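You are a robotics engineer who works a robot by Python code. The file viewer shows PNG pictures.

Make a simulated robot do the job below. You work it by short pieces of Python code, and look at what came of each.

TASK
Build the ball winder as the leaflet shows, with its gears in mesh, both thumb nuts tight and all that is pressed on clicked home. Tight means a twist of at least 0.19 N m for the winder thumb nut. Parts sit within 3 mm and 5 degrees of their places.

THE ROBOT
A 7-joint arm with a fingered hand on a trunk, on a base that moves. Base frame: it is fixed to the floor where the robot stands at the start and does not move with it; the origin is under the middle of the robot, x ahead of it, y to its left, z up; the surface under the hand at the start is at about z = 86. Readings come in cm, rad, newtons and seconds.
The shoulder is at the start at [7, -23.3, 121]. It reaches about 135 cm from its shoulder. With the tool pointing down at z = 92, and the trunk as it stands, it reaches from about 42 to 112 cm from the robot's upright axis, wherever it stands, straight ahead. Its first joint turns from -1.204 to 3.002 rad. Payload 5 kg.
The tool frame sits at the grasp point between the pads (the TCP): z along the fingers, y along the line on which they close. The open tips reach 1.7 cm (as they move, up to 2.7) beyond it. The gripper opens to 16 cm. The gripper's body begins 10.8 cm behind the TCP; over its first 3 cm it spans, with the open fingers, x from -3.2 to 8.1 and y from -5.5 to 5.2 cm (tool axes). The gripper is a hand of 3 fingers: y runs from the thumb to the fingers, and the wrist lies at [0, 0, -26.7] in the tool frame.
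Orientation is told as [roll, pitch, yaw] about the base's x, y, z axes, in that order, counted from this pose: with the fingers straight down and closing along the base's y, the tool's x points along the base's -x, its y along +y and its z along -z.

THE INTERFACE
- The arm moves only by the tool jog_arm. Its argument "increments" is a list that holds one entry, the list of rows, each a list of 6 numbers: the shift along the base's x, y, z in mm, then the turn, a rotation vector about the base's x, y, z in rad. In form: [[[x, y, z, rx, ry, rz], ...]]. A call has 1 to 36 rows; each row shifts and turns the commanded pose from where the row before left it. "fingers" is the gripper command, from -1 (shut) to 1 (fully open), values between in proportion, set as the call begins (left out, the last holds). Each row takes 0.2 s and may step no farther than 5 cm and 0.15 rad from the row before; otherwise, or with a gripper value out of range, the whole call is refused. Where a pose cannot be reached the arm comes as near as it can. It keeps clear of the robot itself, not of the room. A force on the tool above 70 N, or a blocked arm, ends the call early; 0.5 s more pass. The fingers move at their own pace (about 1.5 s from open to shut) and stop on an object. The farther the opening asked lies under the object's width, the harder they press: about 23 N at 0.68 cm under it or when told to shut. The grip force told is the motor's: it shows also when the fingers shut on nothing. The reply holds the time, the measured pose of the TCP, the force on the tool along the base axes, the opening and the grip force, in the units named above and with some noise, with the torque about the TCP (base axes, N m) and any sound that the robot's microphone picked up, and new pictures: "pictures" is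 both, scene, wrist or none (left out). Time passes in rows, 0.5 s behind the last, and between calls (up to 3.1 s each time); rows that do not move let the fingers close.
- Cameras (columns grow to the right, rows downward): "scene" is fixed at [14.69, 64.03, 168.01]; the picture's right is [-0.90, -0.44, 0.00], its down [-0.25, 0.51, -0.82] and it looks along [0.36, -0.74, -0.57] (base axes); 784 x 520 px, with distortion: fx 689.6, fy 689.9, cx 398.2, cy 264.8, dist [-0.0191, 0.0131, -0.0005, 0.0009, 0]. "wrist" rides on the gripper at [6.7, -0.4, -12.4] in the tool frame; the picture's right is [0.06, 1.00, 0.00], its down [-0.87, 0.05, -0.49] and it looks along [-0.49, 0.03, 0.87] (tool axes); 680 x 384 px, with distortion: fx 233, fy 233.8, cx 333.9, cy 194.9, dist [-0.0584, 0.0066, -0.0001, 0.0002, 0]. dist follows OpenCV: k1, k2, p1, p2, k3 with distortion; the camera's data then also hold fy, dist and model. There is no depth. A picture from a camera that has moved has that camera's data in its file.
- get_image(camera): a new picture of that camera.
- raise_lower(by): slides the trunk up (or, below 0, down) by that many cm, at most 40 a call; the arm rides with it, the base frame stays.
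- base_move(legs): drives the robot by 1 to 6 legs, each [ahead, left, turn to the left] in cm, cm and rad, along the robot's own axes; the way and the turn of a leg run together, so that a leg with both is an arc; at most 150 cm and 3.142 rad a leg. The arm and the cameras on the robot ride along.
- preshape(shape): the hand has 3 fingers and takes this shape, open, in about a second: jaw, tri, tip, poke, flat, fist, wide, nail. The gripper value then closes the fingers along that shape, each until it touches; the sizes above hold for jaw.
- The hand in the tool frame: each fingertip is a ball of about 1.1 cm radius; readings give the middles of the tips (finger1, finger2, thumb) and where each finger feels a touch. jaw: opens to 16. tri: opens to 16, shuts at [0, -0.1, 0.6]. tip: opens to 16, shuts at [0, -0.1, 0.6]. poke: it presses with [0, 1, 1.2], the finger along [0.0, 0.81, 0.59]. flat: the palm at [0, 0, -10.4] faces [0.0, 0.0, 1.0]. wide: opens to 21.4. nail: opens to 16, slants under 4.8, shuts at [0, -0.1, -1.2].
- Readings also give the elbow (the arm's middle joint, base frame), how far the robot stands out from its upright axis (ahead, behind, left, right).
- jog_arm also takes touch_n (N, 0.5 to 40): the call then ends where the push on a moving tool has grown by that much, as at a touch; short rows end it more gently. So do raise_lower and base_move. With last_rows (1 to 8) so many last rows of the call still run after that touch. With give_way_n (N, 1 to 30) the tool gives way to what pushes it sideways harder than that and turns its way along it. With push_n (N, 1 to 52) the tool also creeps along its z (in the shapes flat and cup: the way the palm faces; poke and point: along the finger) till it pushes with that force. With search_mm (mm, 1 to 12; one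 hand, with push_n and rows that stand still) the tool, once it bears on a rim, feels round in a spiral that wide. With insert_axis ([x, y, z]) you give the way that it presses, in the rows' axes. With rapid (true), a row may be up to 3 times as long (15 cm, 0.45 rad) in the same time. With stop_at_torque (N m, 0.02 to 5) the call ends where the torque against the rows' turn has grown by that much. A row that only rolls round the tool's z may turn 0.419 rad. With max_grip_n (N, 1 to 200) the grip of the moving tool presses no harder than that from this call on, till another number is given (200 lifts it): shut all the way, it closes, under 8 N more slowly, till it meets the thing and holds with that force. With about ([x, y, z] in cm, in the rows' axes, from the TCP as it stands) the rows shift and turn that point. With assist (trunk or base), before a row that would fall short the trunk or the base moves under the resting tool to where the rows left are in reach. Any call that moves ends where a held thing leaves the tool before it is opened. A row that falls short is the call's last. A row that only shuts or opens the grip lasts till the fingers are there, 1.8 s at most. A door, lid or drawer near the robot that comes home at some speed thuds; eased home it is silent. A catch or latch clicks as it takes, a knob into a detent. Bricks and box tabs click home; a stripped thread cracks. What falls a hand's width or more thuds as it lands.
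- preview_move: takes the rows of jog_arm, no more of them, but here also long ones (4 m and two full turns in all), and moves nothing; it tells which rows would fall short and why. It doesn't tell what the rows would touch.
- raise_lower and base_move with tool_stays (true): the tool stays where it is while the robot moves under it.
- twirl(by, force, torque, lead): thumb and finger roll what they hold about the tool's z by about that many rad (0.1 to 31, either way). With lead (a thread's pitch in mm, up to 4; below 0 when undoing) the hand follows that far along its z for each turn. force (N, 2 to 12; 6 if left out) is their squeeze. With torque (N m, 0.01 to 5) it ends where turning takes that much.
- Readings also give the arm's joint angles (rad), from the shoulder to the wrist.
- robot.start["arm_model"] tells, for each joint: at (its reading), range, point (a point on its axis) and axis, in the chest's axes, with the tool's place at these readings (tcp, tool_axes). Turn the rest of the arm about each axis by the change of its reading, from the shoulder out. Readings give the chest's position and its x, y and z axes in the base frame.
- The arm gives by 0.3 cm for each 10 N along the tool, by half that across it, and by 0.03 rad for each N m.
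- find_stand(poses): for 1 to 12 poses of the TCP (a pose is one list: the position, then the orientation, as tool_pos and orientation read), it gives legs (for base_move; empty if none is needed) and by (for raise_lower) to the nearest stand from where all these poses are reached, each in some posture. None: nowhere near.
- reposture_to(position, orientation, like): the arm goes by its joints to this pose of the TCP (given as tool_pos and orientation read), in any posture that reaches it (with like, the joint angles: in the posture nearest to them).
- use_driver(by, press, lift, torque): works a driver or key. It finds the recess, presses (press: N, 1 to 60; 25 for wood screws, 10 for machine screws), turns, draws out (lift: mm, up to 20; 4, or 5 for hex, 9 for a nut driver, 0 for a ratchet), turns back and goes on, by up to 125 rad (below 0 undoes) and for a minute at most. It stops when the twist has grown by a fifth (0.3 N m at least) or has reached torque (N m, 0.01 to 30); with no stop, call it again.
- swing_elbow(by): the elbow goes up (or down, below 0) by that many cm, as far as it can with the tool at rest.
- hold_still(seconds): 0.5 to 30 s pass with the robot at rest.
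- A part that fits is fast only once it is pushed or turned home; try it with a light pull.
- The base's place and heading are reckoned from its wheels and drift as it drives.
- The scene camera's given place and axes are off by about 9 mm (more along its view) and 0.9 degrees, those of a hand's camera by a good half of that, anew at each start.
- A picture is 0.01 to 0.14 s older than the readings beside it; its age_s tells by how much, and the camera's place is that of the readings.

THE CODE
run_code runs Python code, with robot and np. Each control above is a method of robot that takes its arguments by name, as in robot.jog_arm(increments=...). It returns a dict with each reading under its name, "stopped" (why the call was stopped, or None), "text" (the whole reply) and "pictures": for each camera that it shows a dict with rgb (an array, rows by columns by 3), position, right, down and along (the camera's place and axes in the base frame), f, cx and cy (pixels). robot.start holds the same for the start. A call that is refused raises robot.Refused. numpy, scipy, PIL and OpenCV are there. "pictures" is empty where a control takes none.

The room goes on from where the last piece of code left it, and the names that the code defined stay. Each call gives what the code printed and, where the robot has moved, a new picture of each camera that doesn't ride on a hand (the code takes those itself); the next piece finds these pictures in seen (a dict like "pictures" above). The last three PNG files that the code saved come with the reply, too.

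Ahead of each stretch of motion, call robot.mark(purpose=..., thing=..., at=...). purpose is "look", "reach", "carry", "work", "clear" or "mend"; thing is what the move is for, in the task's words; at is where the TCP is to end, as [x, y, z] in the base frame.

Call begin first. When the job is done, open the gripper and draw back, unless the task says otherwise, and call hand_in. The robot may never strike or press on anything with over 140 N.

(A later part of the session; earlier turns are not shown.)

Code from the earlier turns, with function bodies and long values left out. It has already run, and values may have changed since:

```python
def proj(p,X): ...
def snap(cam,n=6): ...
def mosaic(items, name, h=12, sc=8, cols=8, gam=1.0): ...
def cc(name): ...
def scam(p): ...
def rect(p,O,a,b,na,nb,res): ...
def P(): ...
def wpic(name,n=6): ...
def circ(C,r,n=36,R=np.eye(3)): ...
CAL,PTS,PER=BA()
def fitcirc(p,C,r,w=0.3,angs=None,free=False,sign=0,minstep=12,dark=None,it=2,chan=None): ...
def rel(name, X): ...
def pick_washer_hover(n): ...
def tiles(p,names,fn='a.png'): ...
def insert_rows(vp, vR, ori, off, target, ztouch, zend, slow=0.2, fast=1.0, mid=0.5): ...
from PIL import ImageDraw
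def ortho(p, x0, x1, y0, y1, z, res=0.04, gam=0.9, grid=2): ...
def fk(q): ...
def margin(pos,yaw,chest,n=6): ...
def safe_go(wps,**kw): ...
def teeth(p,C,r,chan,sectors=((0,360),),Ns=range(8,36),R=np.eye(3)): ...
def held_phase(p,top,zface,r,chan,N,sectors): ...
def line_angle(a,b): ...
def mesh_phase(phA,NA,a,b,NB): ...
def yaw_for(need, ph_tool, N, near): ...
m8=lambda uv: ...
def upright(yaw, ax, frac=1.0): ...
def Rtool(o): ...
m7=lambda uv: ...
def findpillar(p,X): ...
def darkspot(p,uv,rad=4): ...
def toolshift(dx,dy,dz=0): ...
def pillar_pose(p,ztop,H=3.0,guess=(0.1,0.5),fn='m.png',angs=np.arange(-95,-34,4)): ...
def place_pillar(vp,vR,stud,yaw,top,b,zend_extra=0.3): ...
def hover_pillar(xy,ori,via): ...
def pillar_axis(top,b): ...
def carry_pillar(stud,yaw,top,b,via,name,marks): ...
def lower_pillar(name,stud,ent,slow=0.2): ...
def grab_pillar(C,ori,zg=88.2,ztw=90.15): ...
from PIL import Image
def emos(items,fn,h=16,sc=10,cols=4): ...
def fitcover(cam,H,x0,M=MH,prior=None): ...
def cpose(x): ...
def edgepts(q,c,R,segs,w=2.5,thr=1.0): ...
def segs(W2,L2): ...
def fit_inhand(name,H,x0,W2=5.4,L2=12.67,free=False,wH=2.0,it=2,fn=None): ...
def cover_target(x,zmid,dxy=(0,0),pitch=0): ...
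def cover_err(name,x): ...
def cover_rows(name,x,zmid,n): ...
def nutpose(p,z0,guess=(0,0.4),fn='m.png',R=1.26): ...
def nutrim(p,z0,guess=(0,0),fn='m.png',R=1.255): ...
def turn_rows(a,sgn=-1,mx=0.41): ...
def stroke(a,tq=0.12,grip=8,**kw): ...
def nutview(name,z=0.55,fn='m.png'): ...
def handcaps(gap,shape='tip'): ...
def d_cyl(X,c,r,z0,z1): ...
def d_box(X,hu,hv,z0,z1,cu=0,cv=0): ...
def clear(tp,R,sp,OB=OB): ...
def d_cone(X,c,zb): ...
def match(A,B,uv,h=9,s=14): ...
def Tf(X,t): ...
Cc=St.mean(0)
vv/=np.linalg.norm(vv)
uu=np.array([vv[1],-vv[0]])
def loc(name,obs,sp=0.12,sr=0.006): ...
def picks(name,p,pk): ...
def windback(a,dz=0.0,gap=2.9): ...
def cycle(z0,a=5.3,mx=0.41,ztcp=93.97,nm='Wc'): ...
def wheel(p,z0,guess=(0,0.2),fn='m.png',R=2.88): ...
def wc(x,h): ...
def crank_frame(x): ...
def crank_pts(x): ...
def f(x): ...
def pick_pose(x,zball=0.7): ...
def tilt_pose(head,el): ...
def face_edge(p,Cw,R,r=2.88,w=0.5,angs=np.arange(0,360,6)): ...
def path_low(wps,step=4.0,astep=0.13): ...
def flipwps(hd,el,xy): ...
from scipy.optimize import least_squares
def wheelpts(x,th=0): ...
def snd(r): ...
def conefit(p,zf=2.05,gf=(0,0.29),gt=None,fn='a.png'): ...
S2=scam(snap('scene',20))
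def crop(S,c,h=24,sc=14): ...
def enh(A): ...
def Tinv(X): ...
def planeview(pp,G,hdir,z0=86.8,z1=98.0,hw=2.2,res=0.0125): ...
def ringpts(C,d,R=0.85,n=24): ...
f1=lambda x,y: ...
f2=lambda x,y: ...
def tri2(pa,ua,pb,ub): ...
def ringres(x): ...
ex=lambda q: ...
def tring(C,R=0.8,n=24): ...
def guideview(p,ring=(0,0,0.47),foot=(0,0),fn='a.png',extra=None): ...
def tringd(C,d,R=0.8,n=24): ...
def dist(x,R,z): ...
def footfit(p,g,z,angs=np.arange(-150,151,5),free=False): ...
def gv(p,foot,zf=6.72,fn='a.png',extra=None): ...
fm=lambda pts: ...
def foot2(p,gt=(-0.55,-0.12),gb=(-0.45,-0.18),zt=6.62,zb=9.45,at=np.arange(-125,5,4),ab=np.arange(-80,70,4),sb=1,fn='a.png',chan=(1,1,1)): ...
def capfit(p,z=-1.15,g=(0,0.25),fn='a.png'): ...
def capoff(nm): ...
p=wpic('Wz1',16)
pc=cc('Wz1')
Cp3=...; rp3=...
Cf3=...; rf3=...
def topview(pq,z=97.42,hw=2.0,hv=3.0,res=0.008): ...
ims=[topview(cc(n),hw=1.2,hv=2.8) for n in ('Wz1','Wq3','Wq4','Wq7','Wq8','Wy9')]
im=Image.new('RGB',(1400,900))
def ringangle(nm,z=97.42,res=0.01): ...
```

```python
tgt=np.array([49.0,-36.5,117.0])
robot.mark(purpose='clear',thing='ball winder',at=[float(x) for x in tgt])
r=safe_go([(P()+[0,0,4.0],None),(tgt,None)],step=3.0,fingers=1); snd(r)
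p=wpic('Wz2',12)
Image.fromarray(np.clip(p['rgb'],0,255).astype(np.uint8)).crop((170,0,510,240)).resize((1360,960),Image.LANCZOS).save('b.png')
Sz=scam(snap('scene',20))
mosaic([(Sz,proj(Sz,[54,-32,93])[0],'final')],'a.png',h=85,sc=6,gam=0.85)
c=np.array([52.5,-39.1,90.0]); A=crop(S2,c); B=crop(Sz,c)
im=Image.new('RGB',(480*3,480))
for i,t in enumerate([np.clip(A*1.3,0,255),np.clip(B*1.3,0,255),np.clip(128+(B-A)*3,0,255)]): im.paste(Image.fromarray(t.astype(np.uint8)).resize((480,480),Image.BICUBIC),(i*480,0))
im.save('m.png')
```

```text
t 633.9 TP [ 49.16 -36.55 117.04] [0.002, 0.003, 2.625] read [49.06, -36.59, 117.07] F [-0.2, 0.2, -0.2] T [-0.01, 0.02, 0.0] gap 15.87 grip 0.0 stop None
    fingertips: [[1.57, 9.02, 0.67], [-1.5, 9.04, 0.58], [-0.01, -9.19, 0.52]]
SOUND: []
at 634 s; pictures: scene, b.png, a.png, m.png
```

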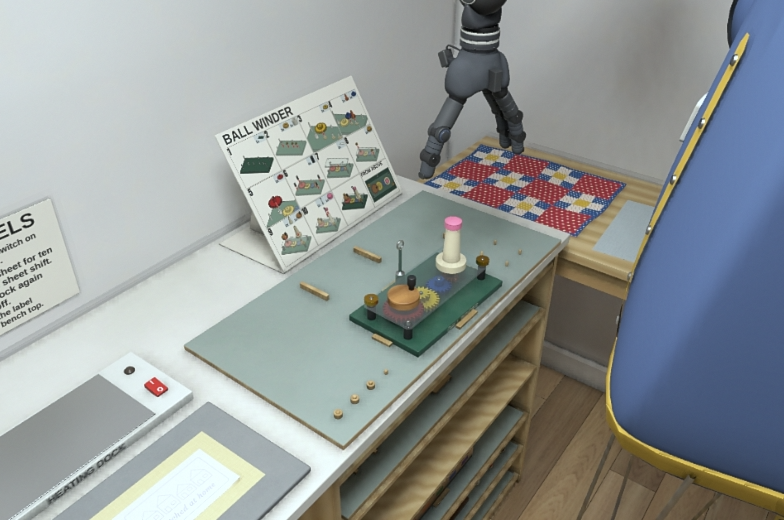

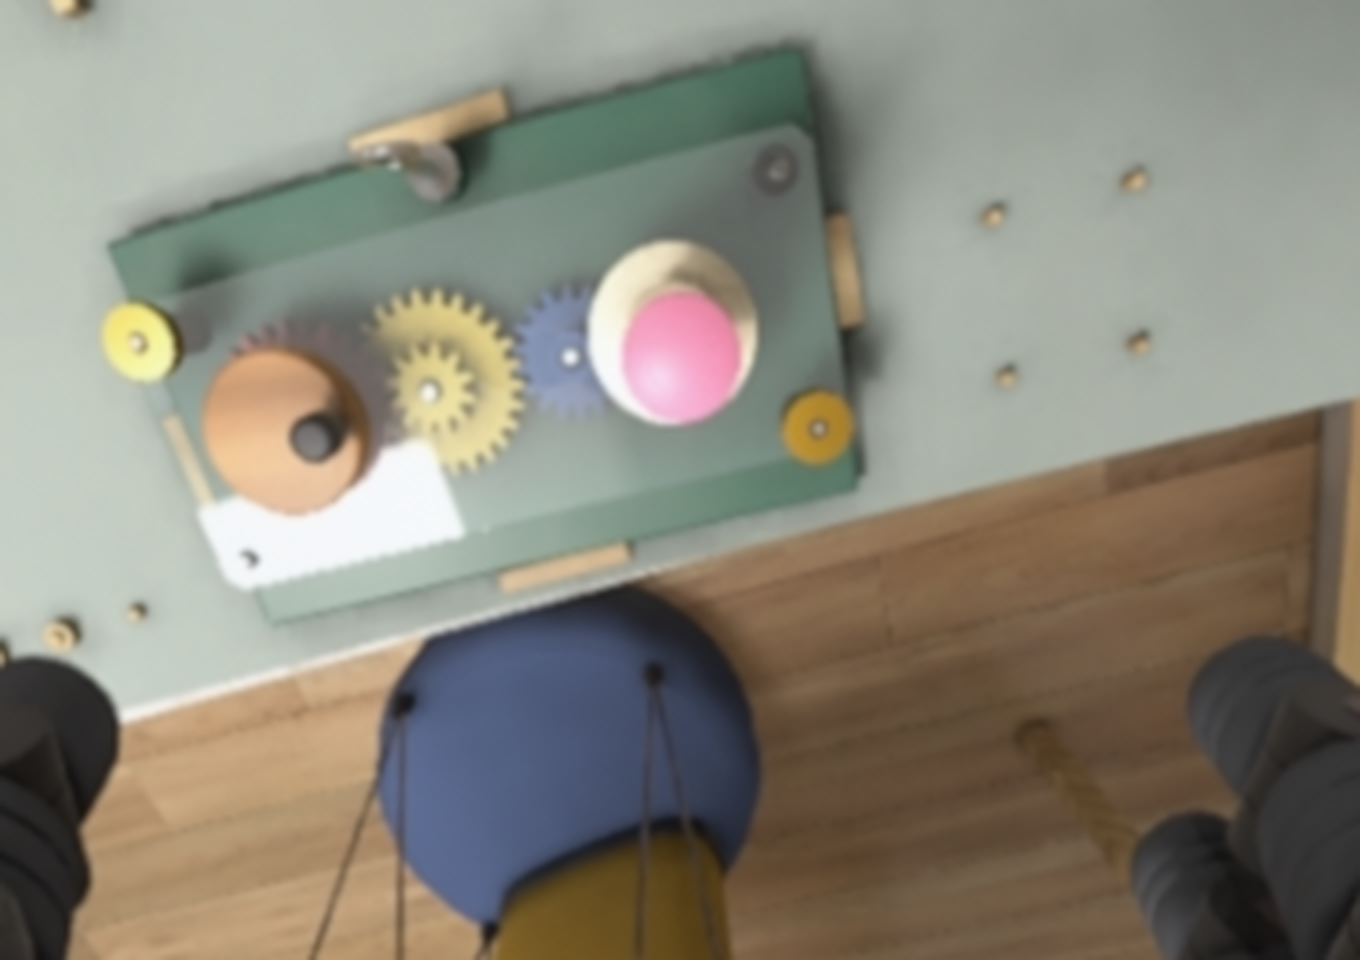

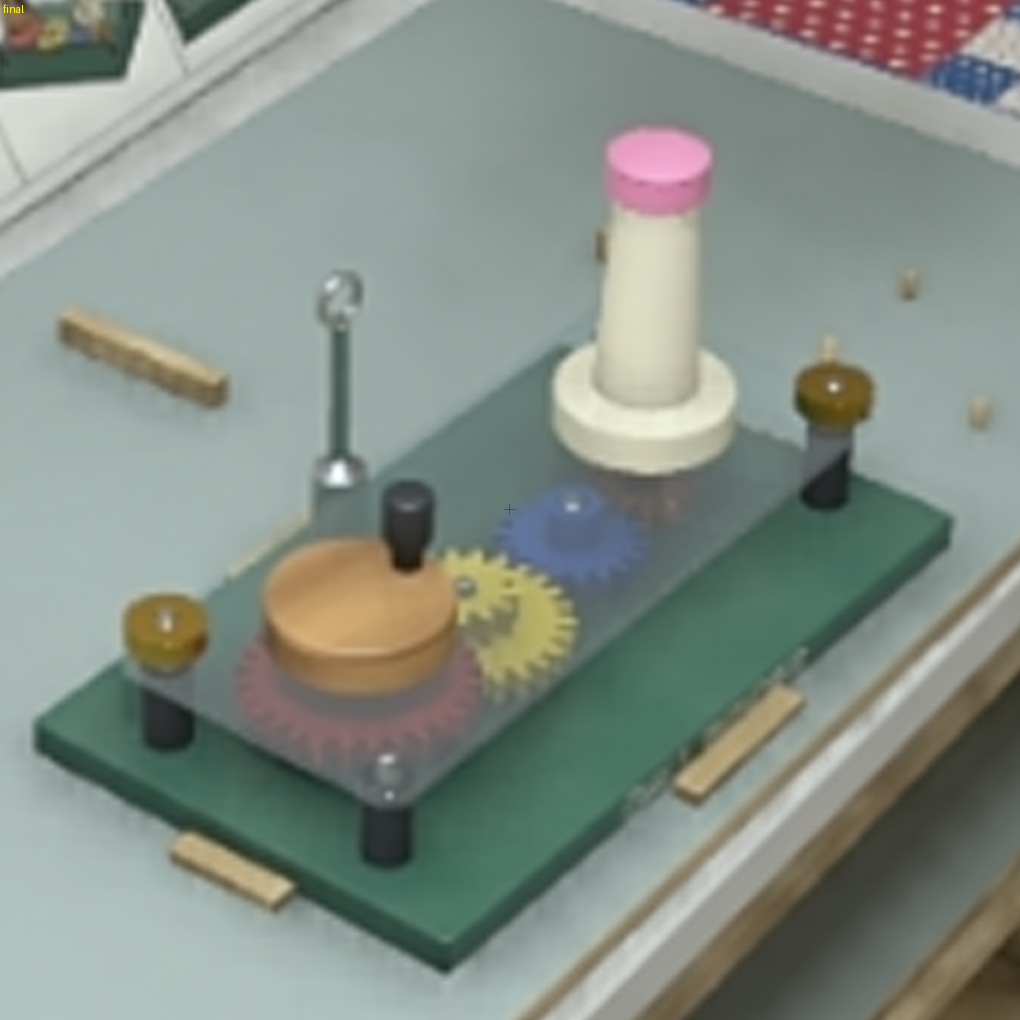

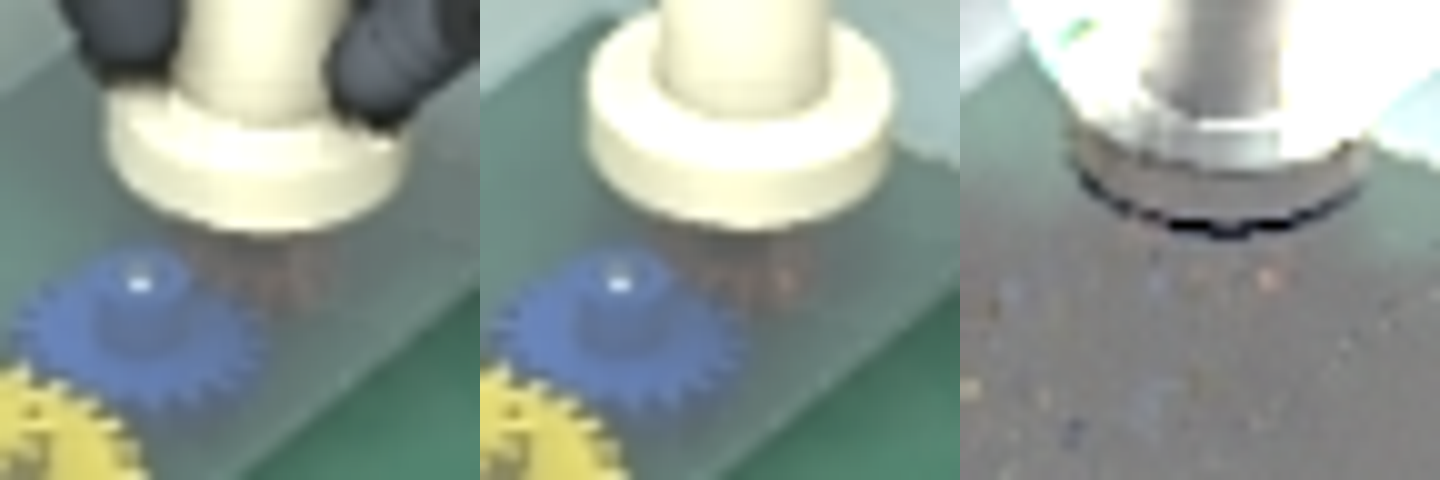

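```python
pc=cc('Wq3'); pz=cc('Wz2')
for nm,pq in (('Wq3',pc),('Wz2',pz)):
    d=np.degrees(np.arctan2(*(PTS['rtop'][:2]-pq['position'][:2])[::-1]))
    C,r_,pt,e=fitcirc(pq,[55.77,-25.07,93.72],2.88,free=True,w=0.35,minstep=10,chan=(1,0,-1),sign=-1,it=4,angs=np.radians(np.arange(d-75,d+76,4))); print(nm,C,round(r_,3),len(pt),round(e,3))
Cw=np.array([55.77,-25.07,93.72]); kd=np.radians(252); K=Cw+[2.15*np.cos(kd),2.15*np.sin(kd),2.9]
ex=lambda q:np.vstack([proj(q,circ(Cw,2.88,36)),proj(q,circ(Cw-[0,0,1.38],2.88,36)),proj(q,circ(K,0.72,12))])
mosaic([(pc,proj(pc,Cw)[0],'Wq3',ex(pc)),(Sz,proj(Sz,Cw)[0],'scene',ex(Sz))],'a.png',h=36,sc=10,gam=0.9)
```

```text
Wq3 [ 55.87 -24.93  93.72] 2.739 38 0.016
Wz2 [ 55.95 -25.1   93.72] 2.886 38 0.022
at 634 s; pictures: a.png
```

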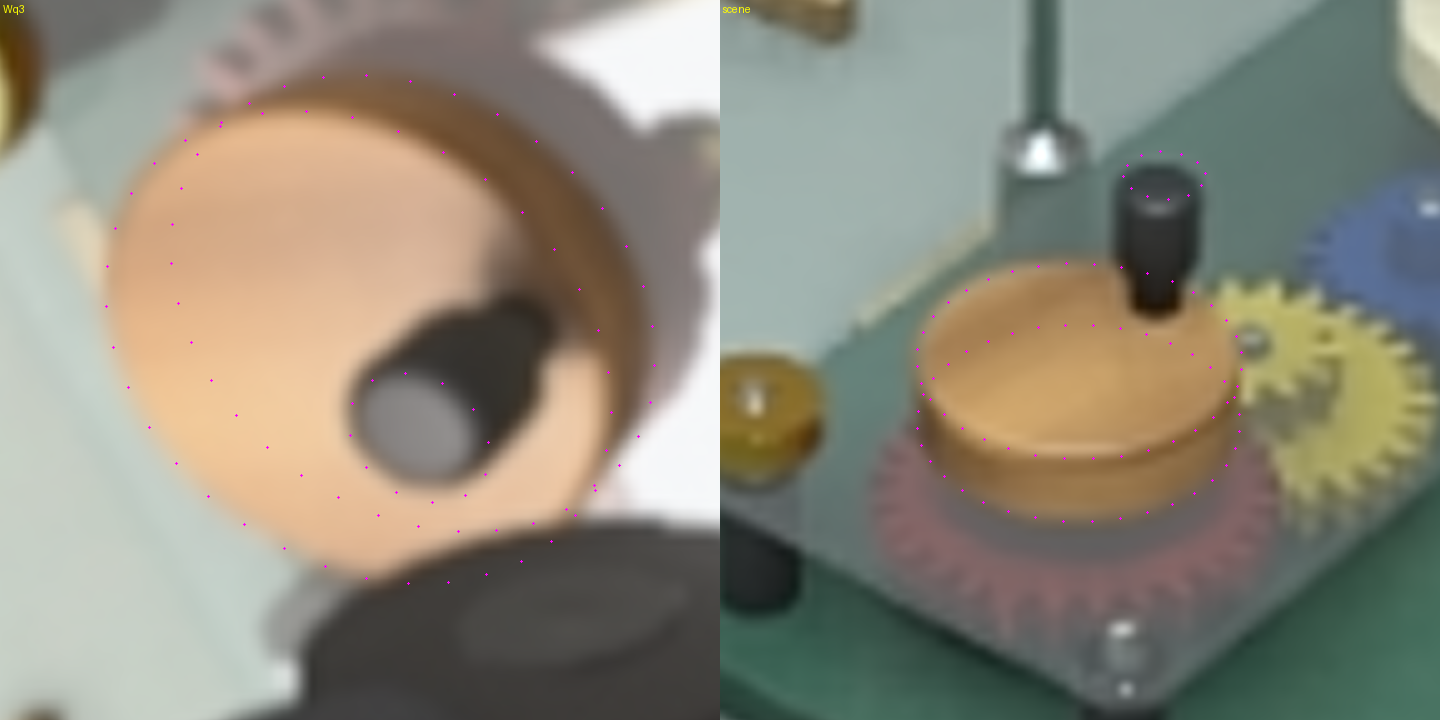

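Request:
hand_in()

```text
Handed in.
```

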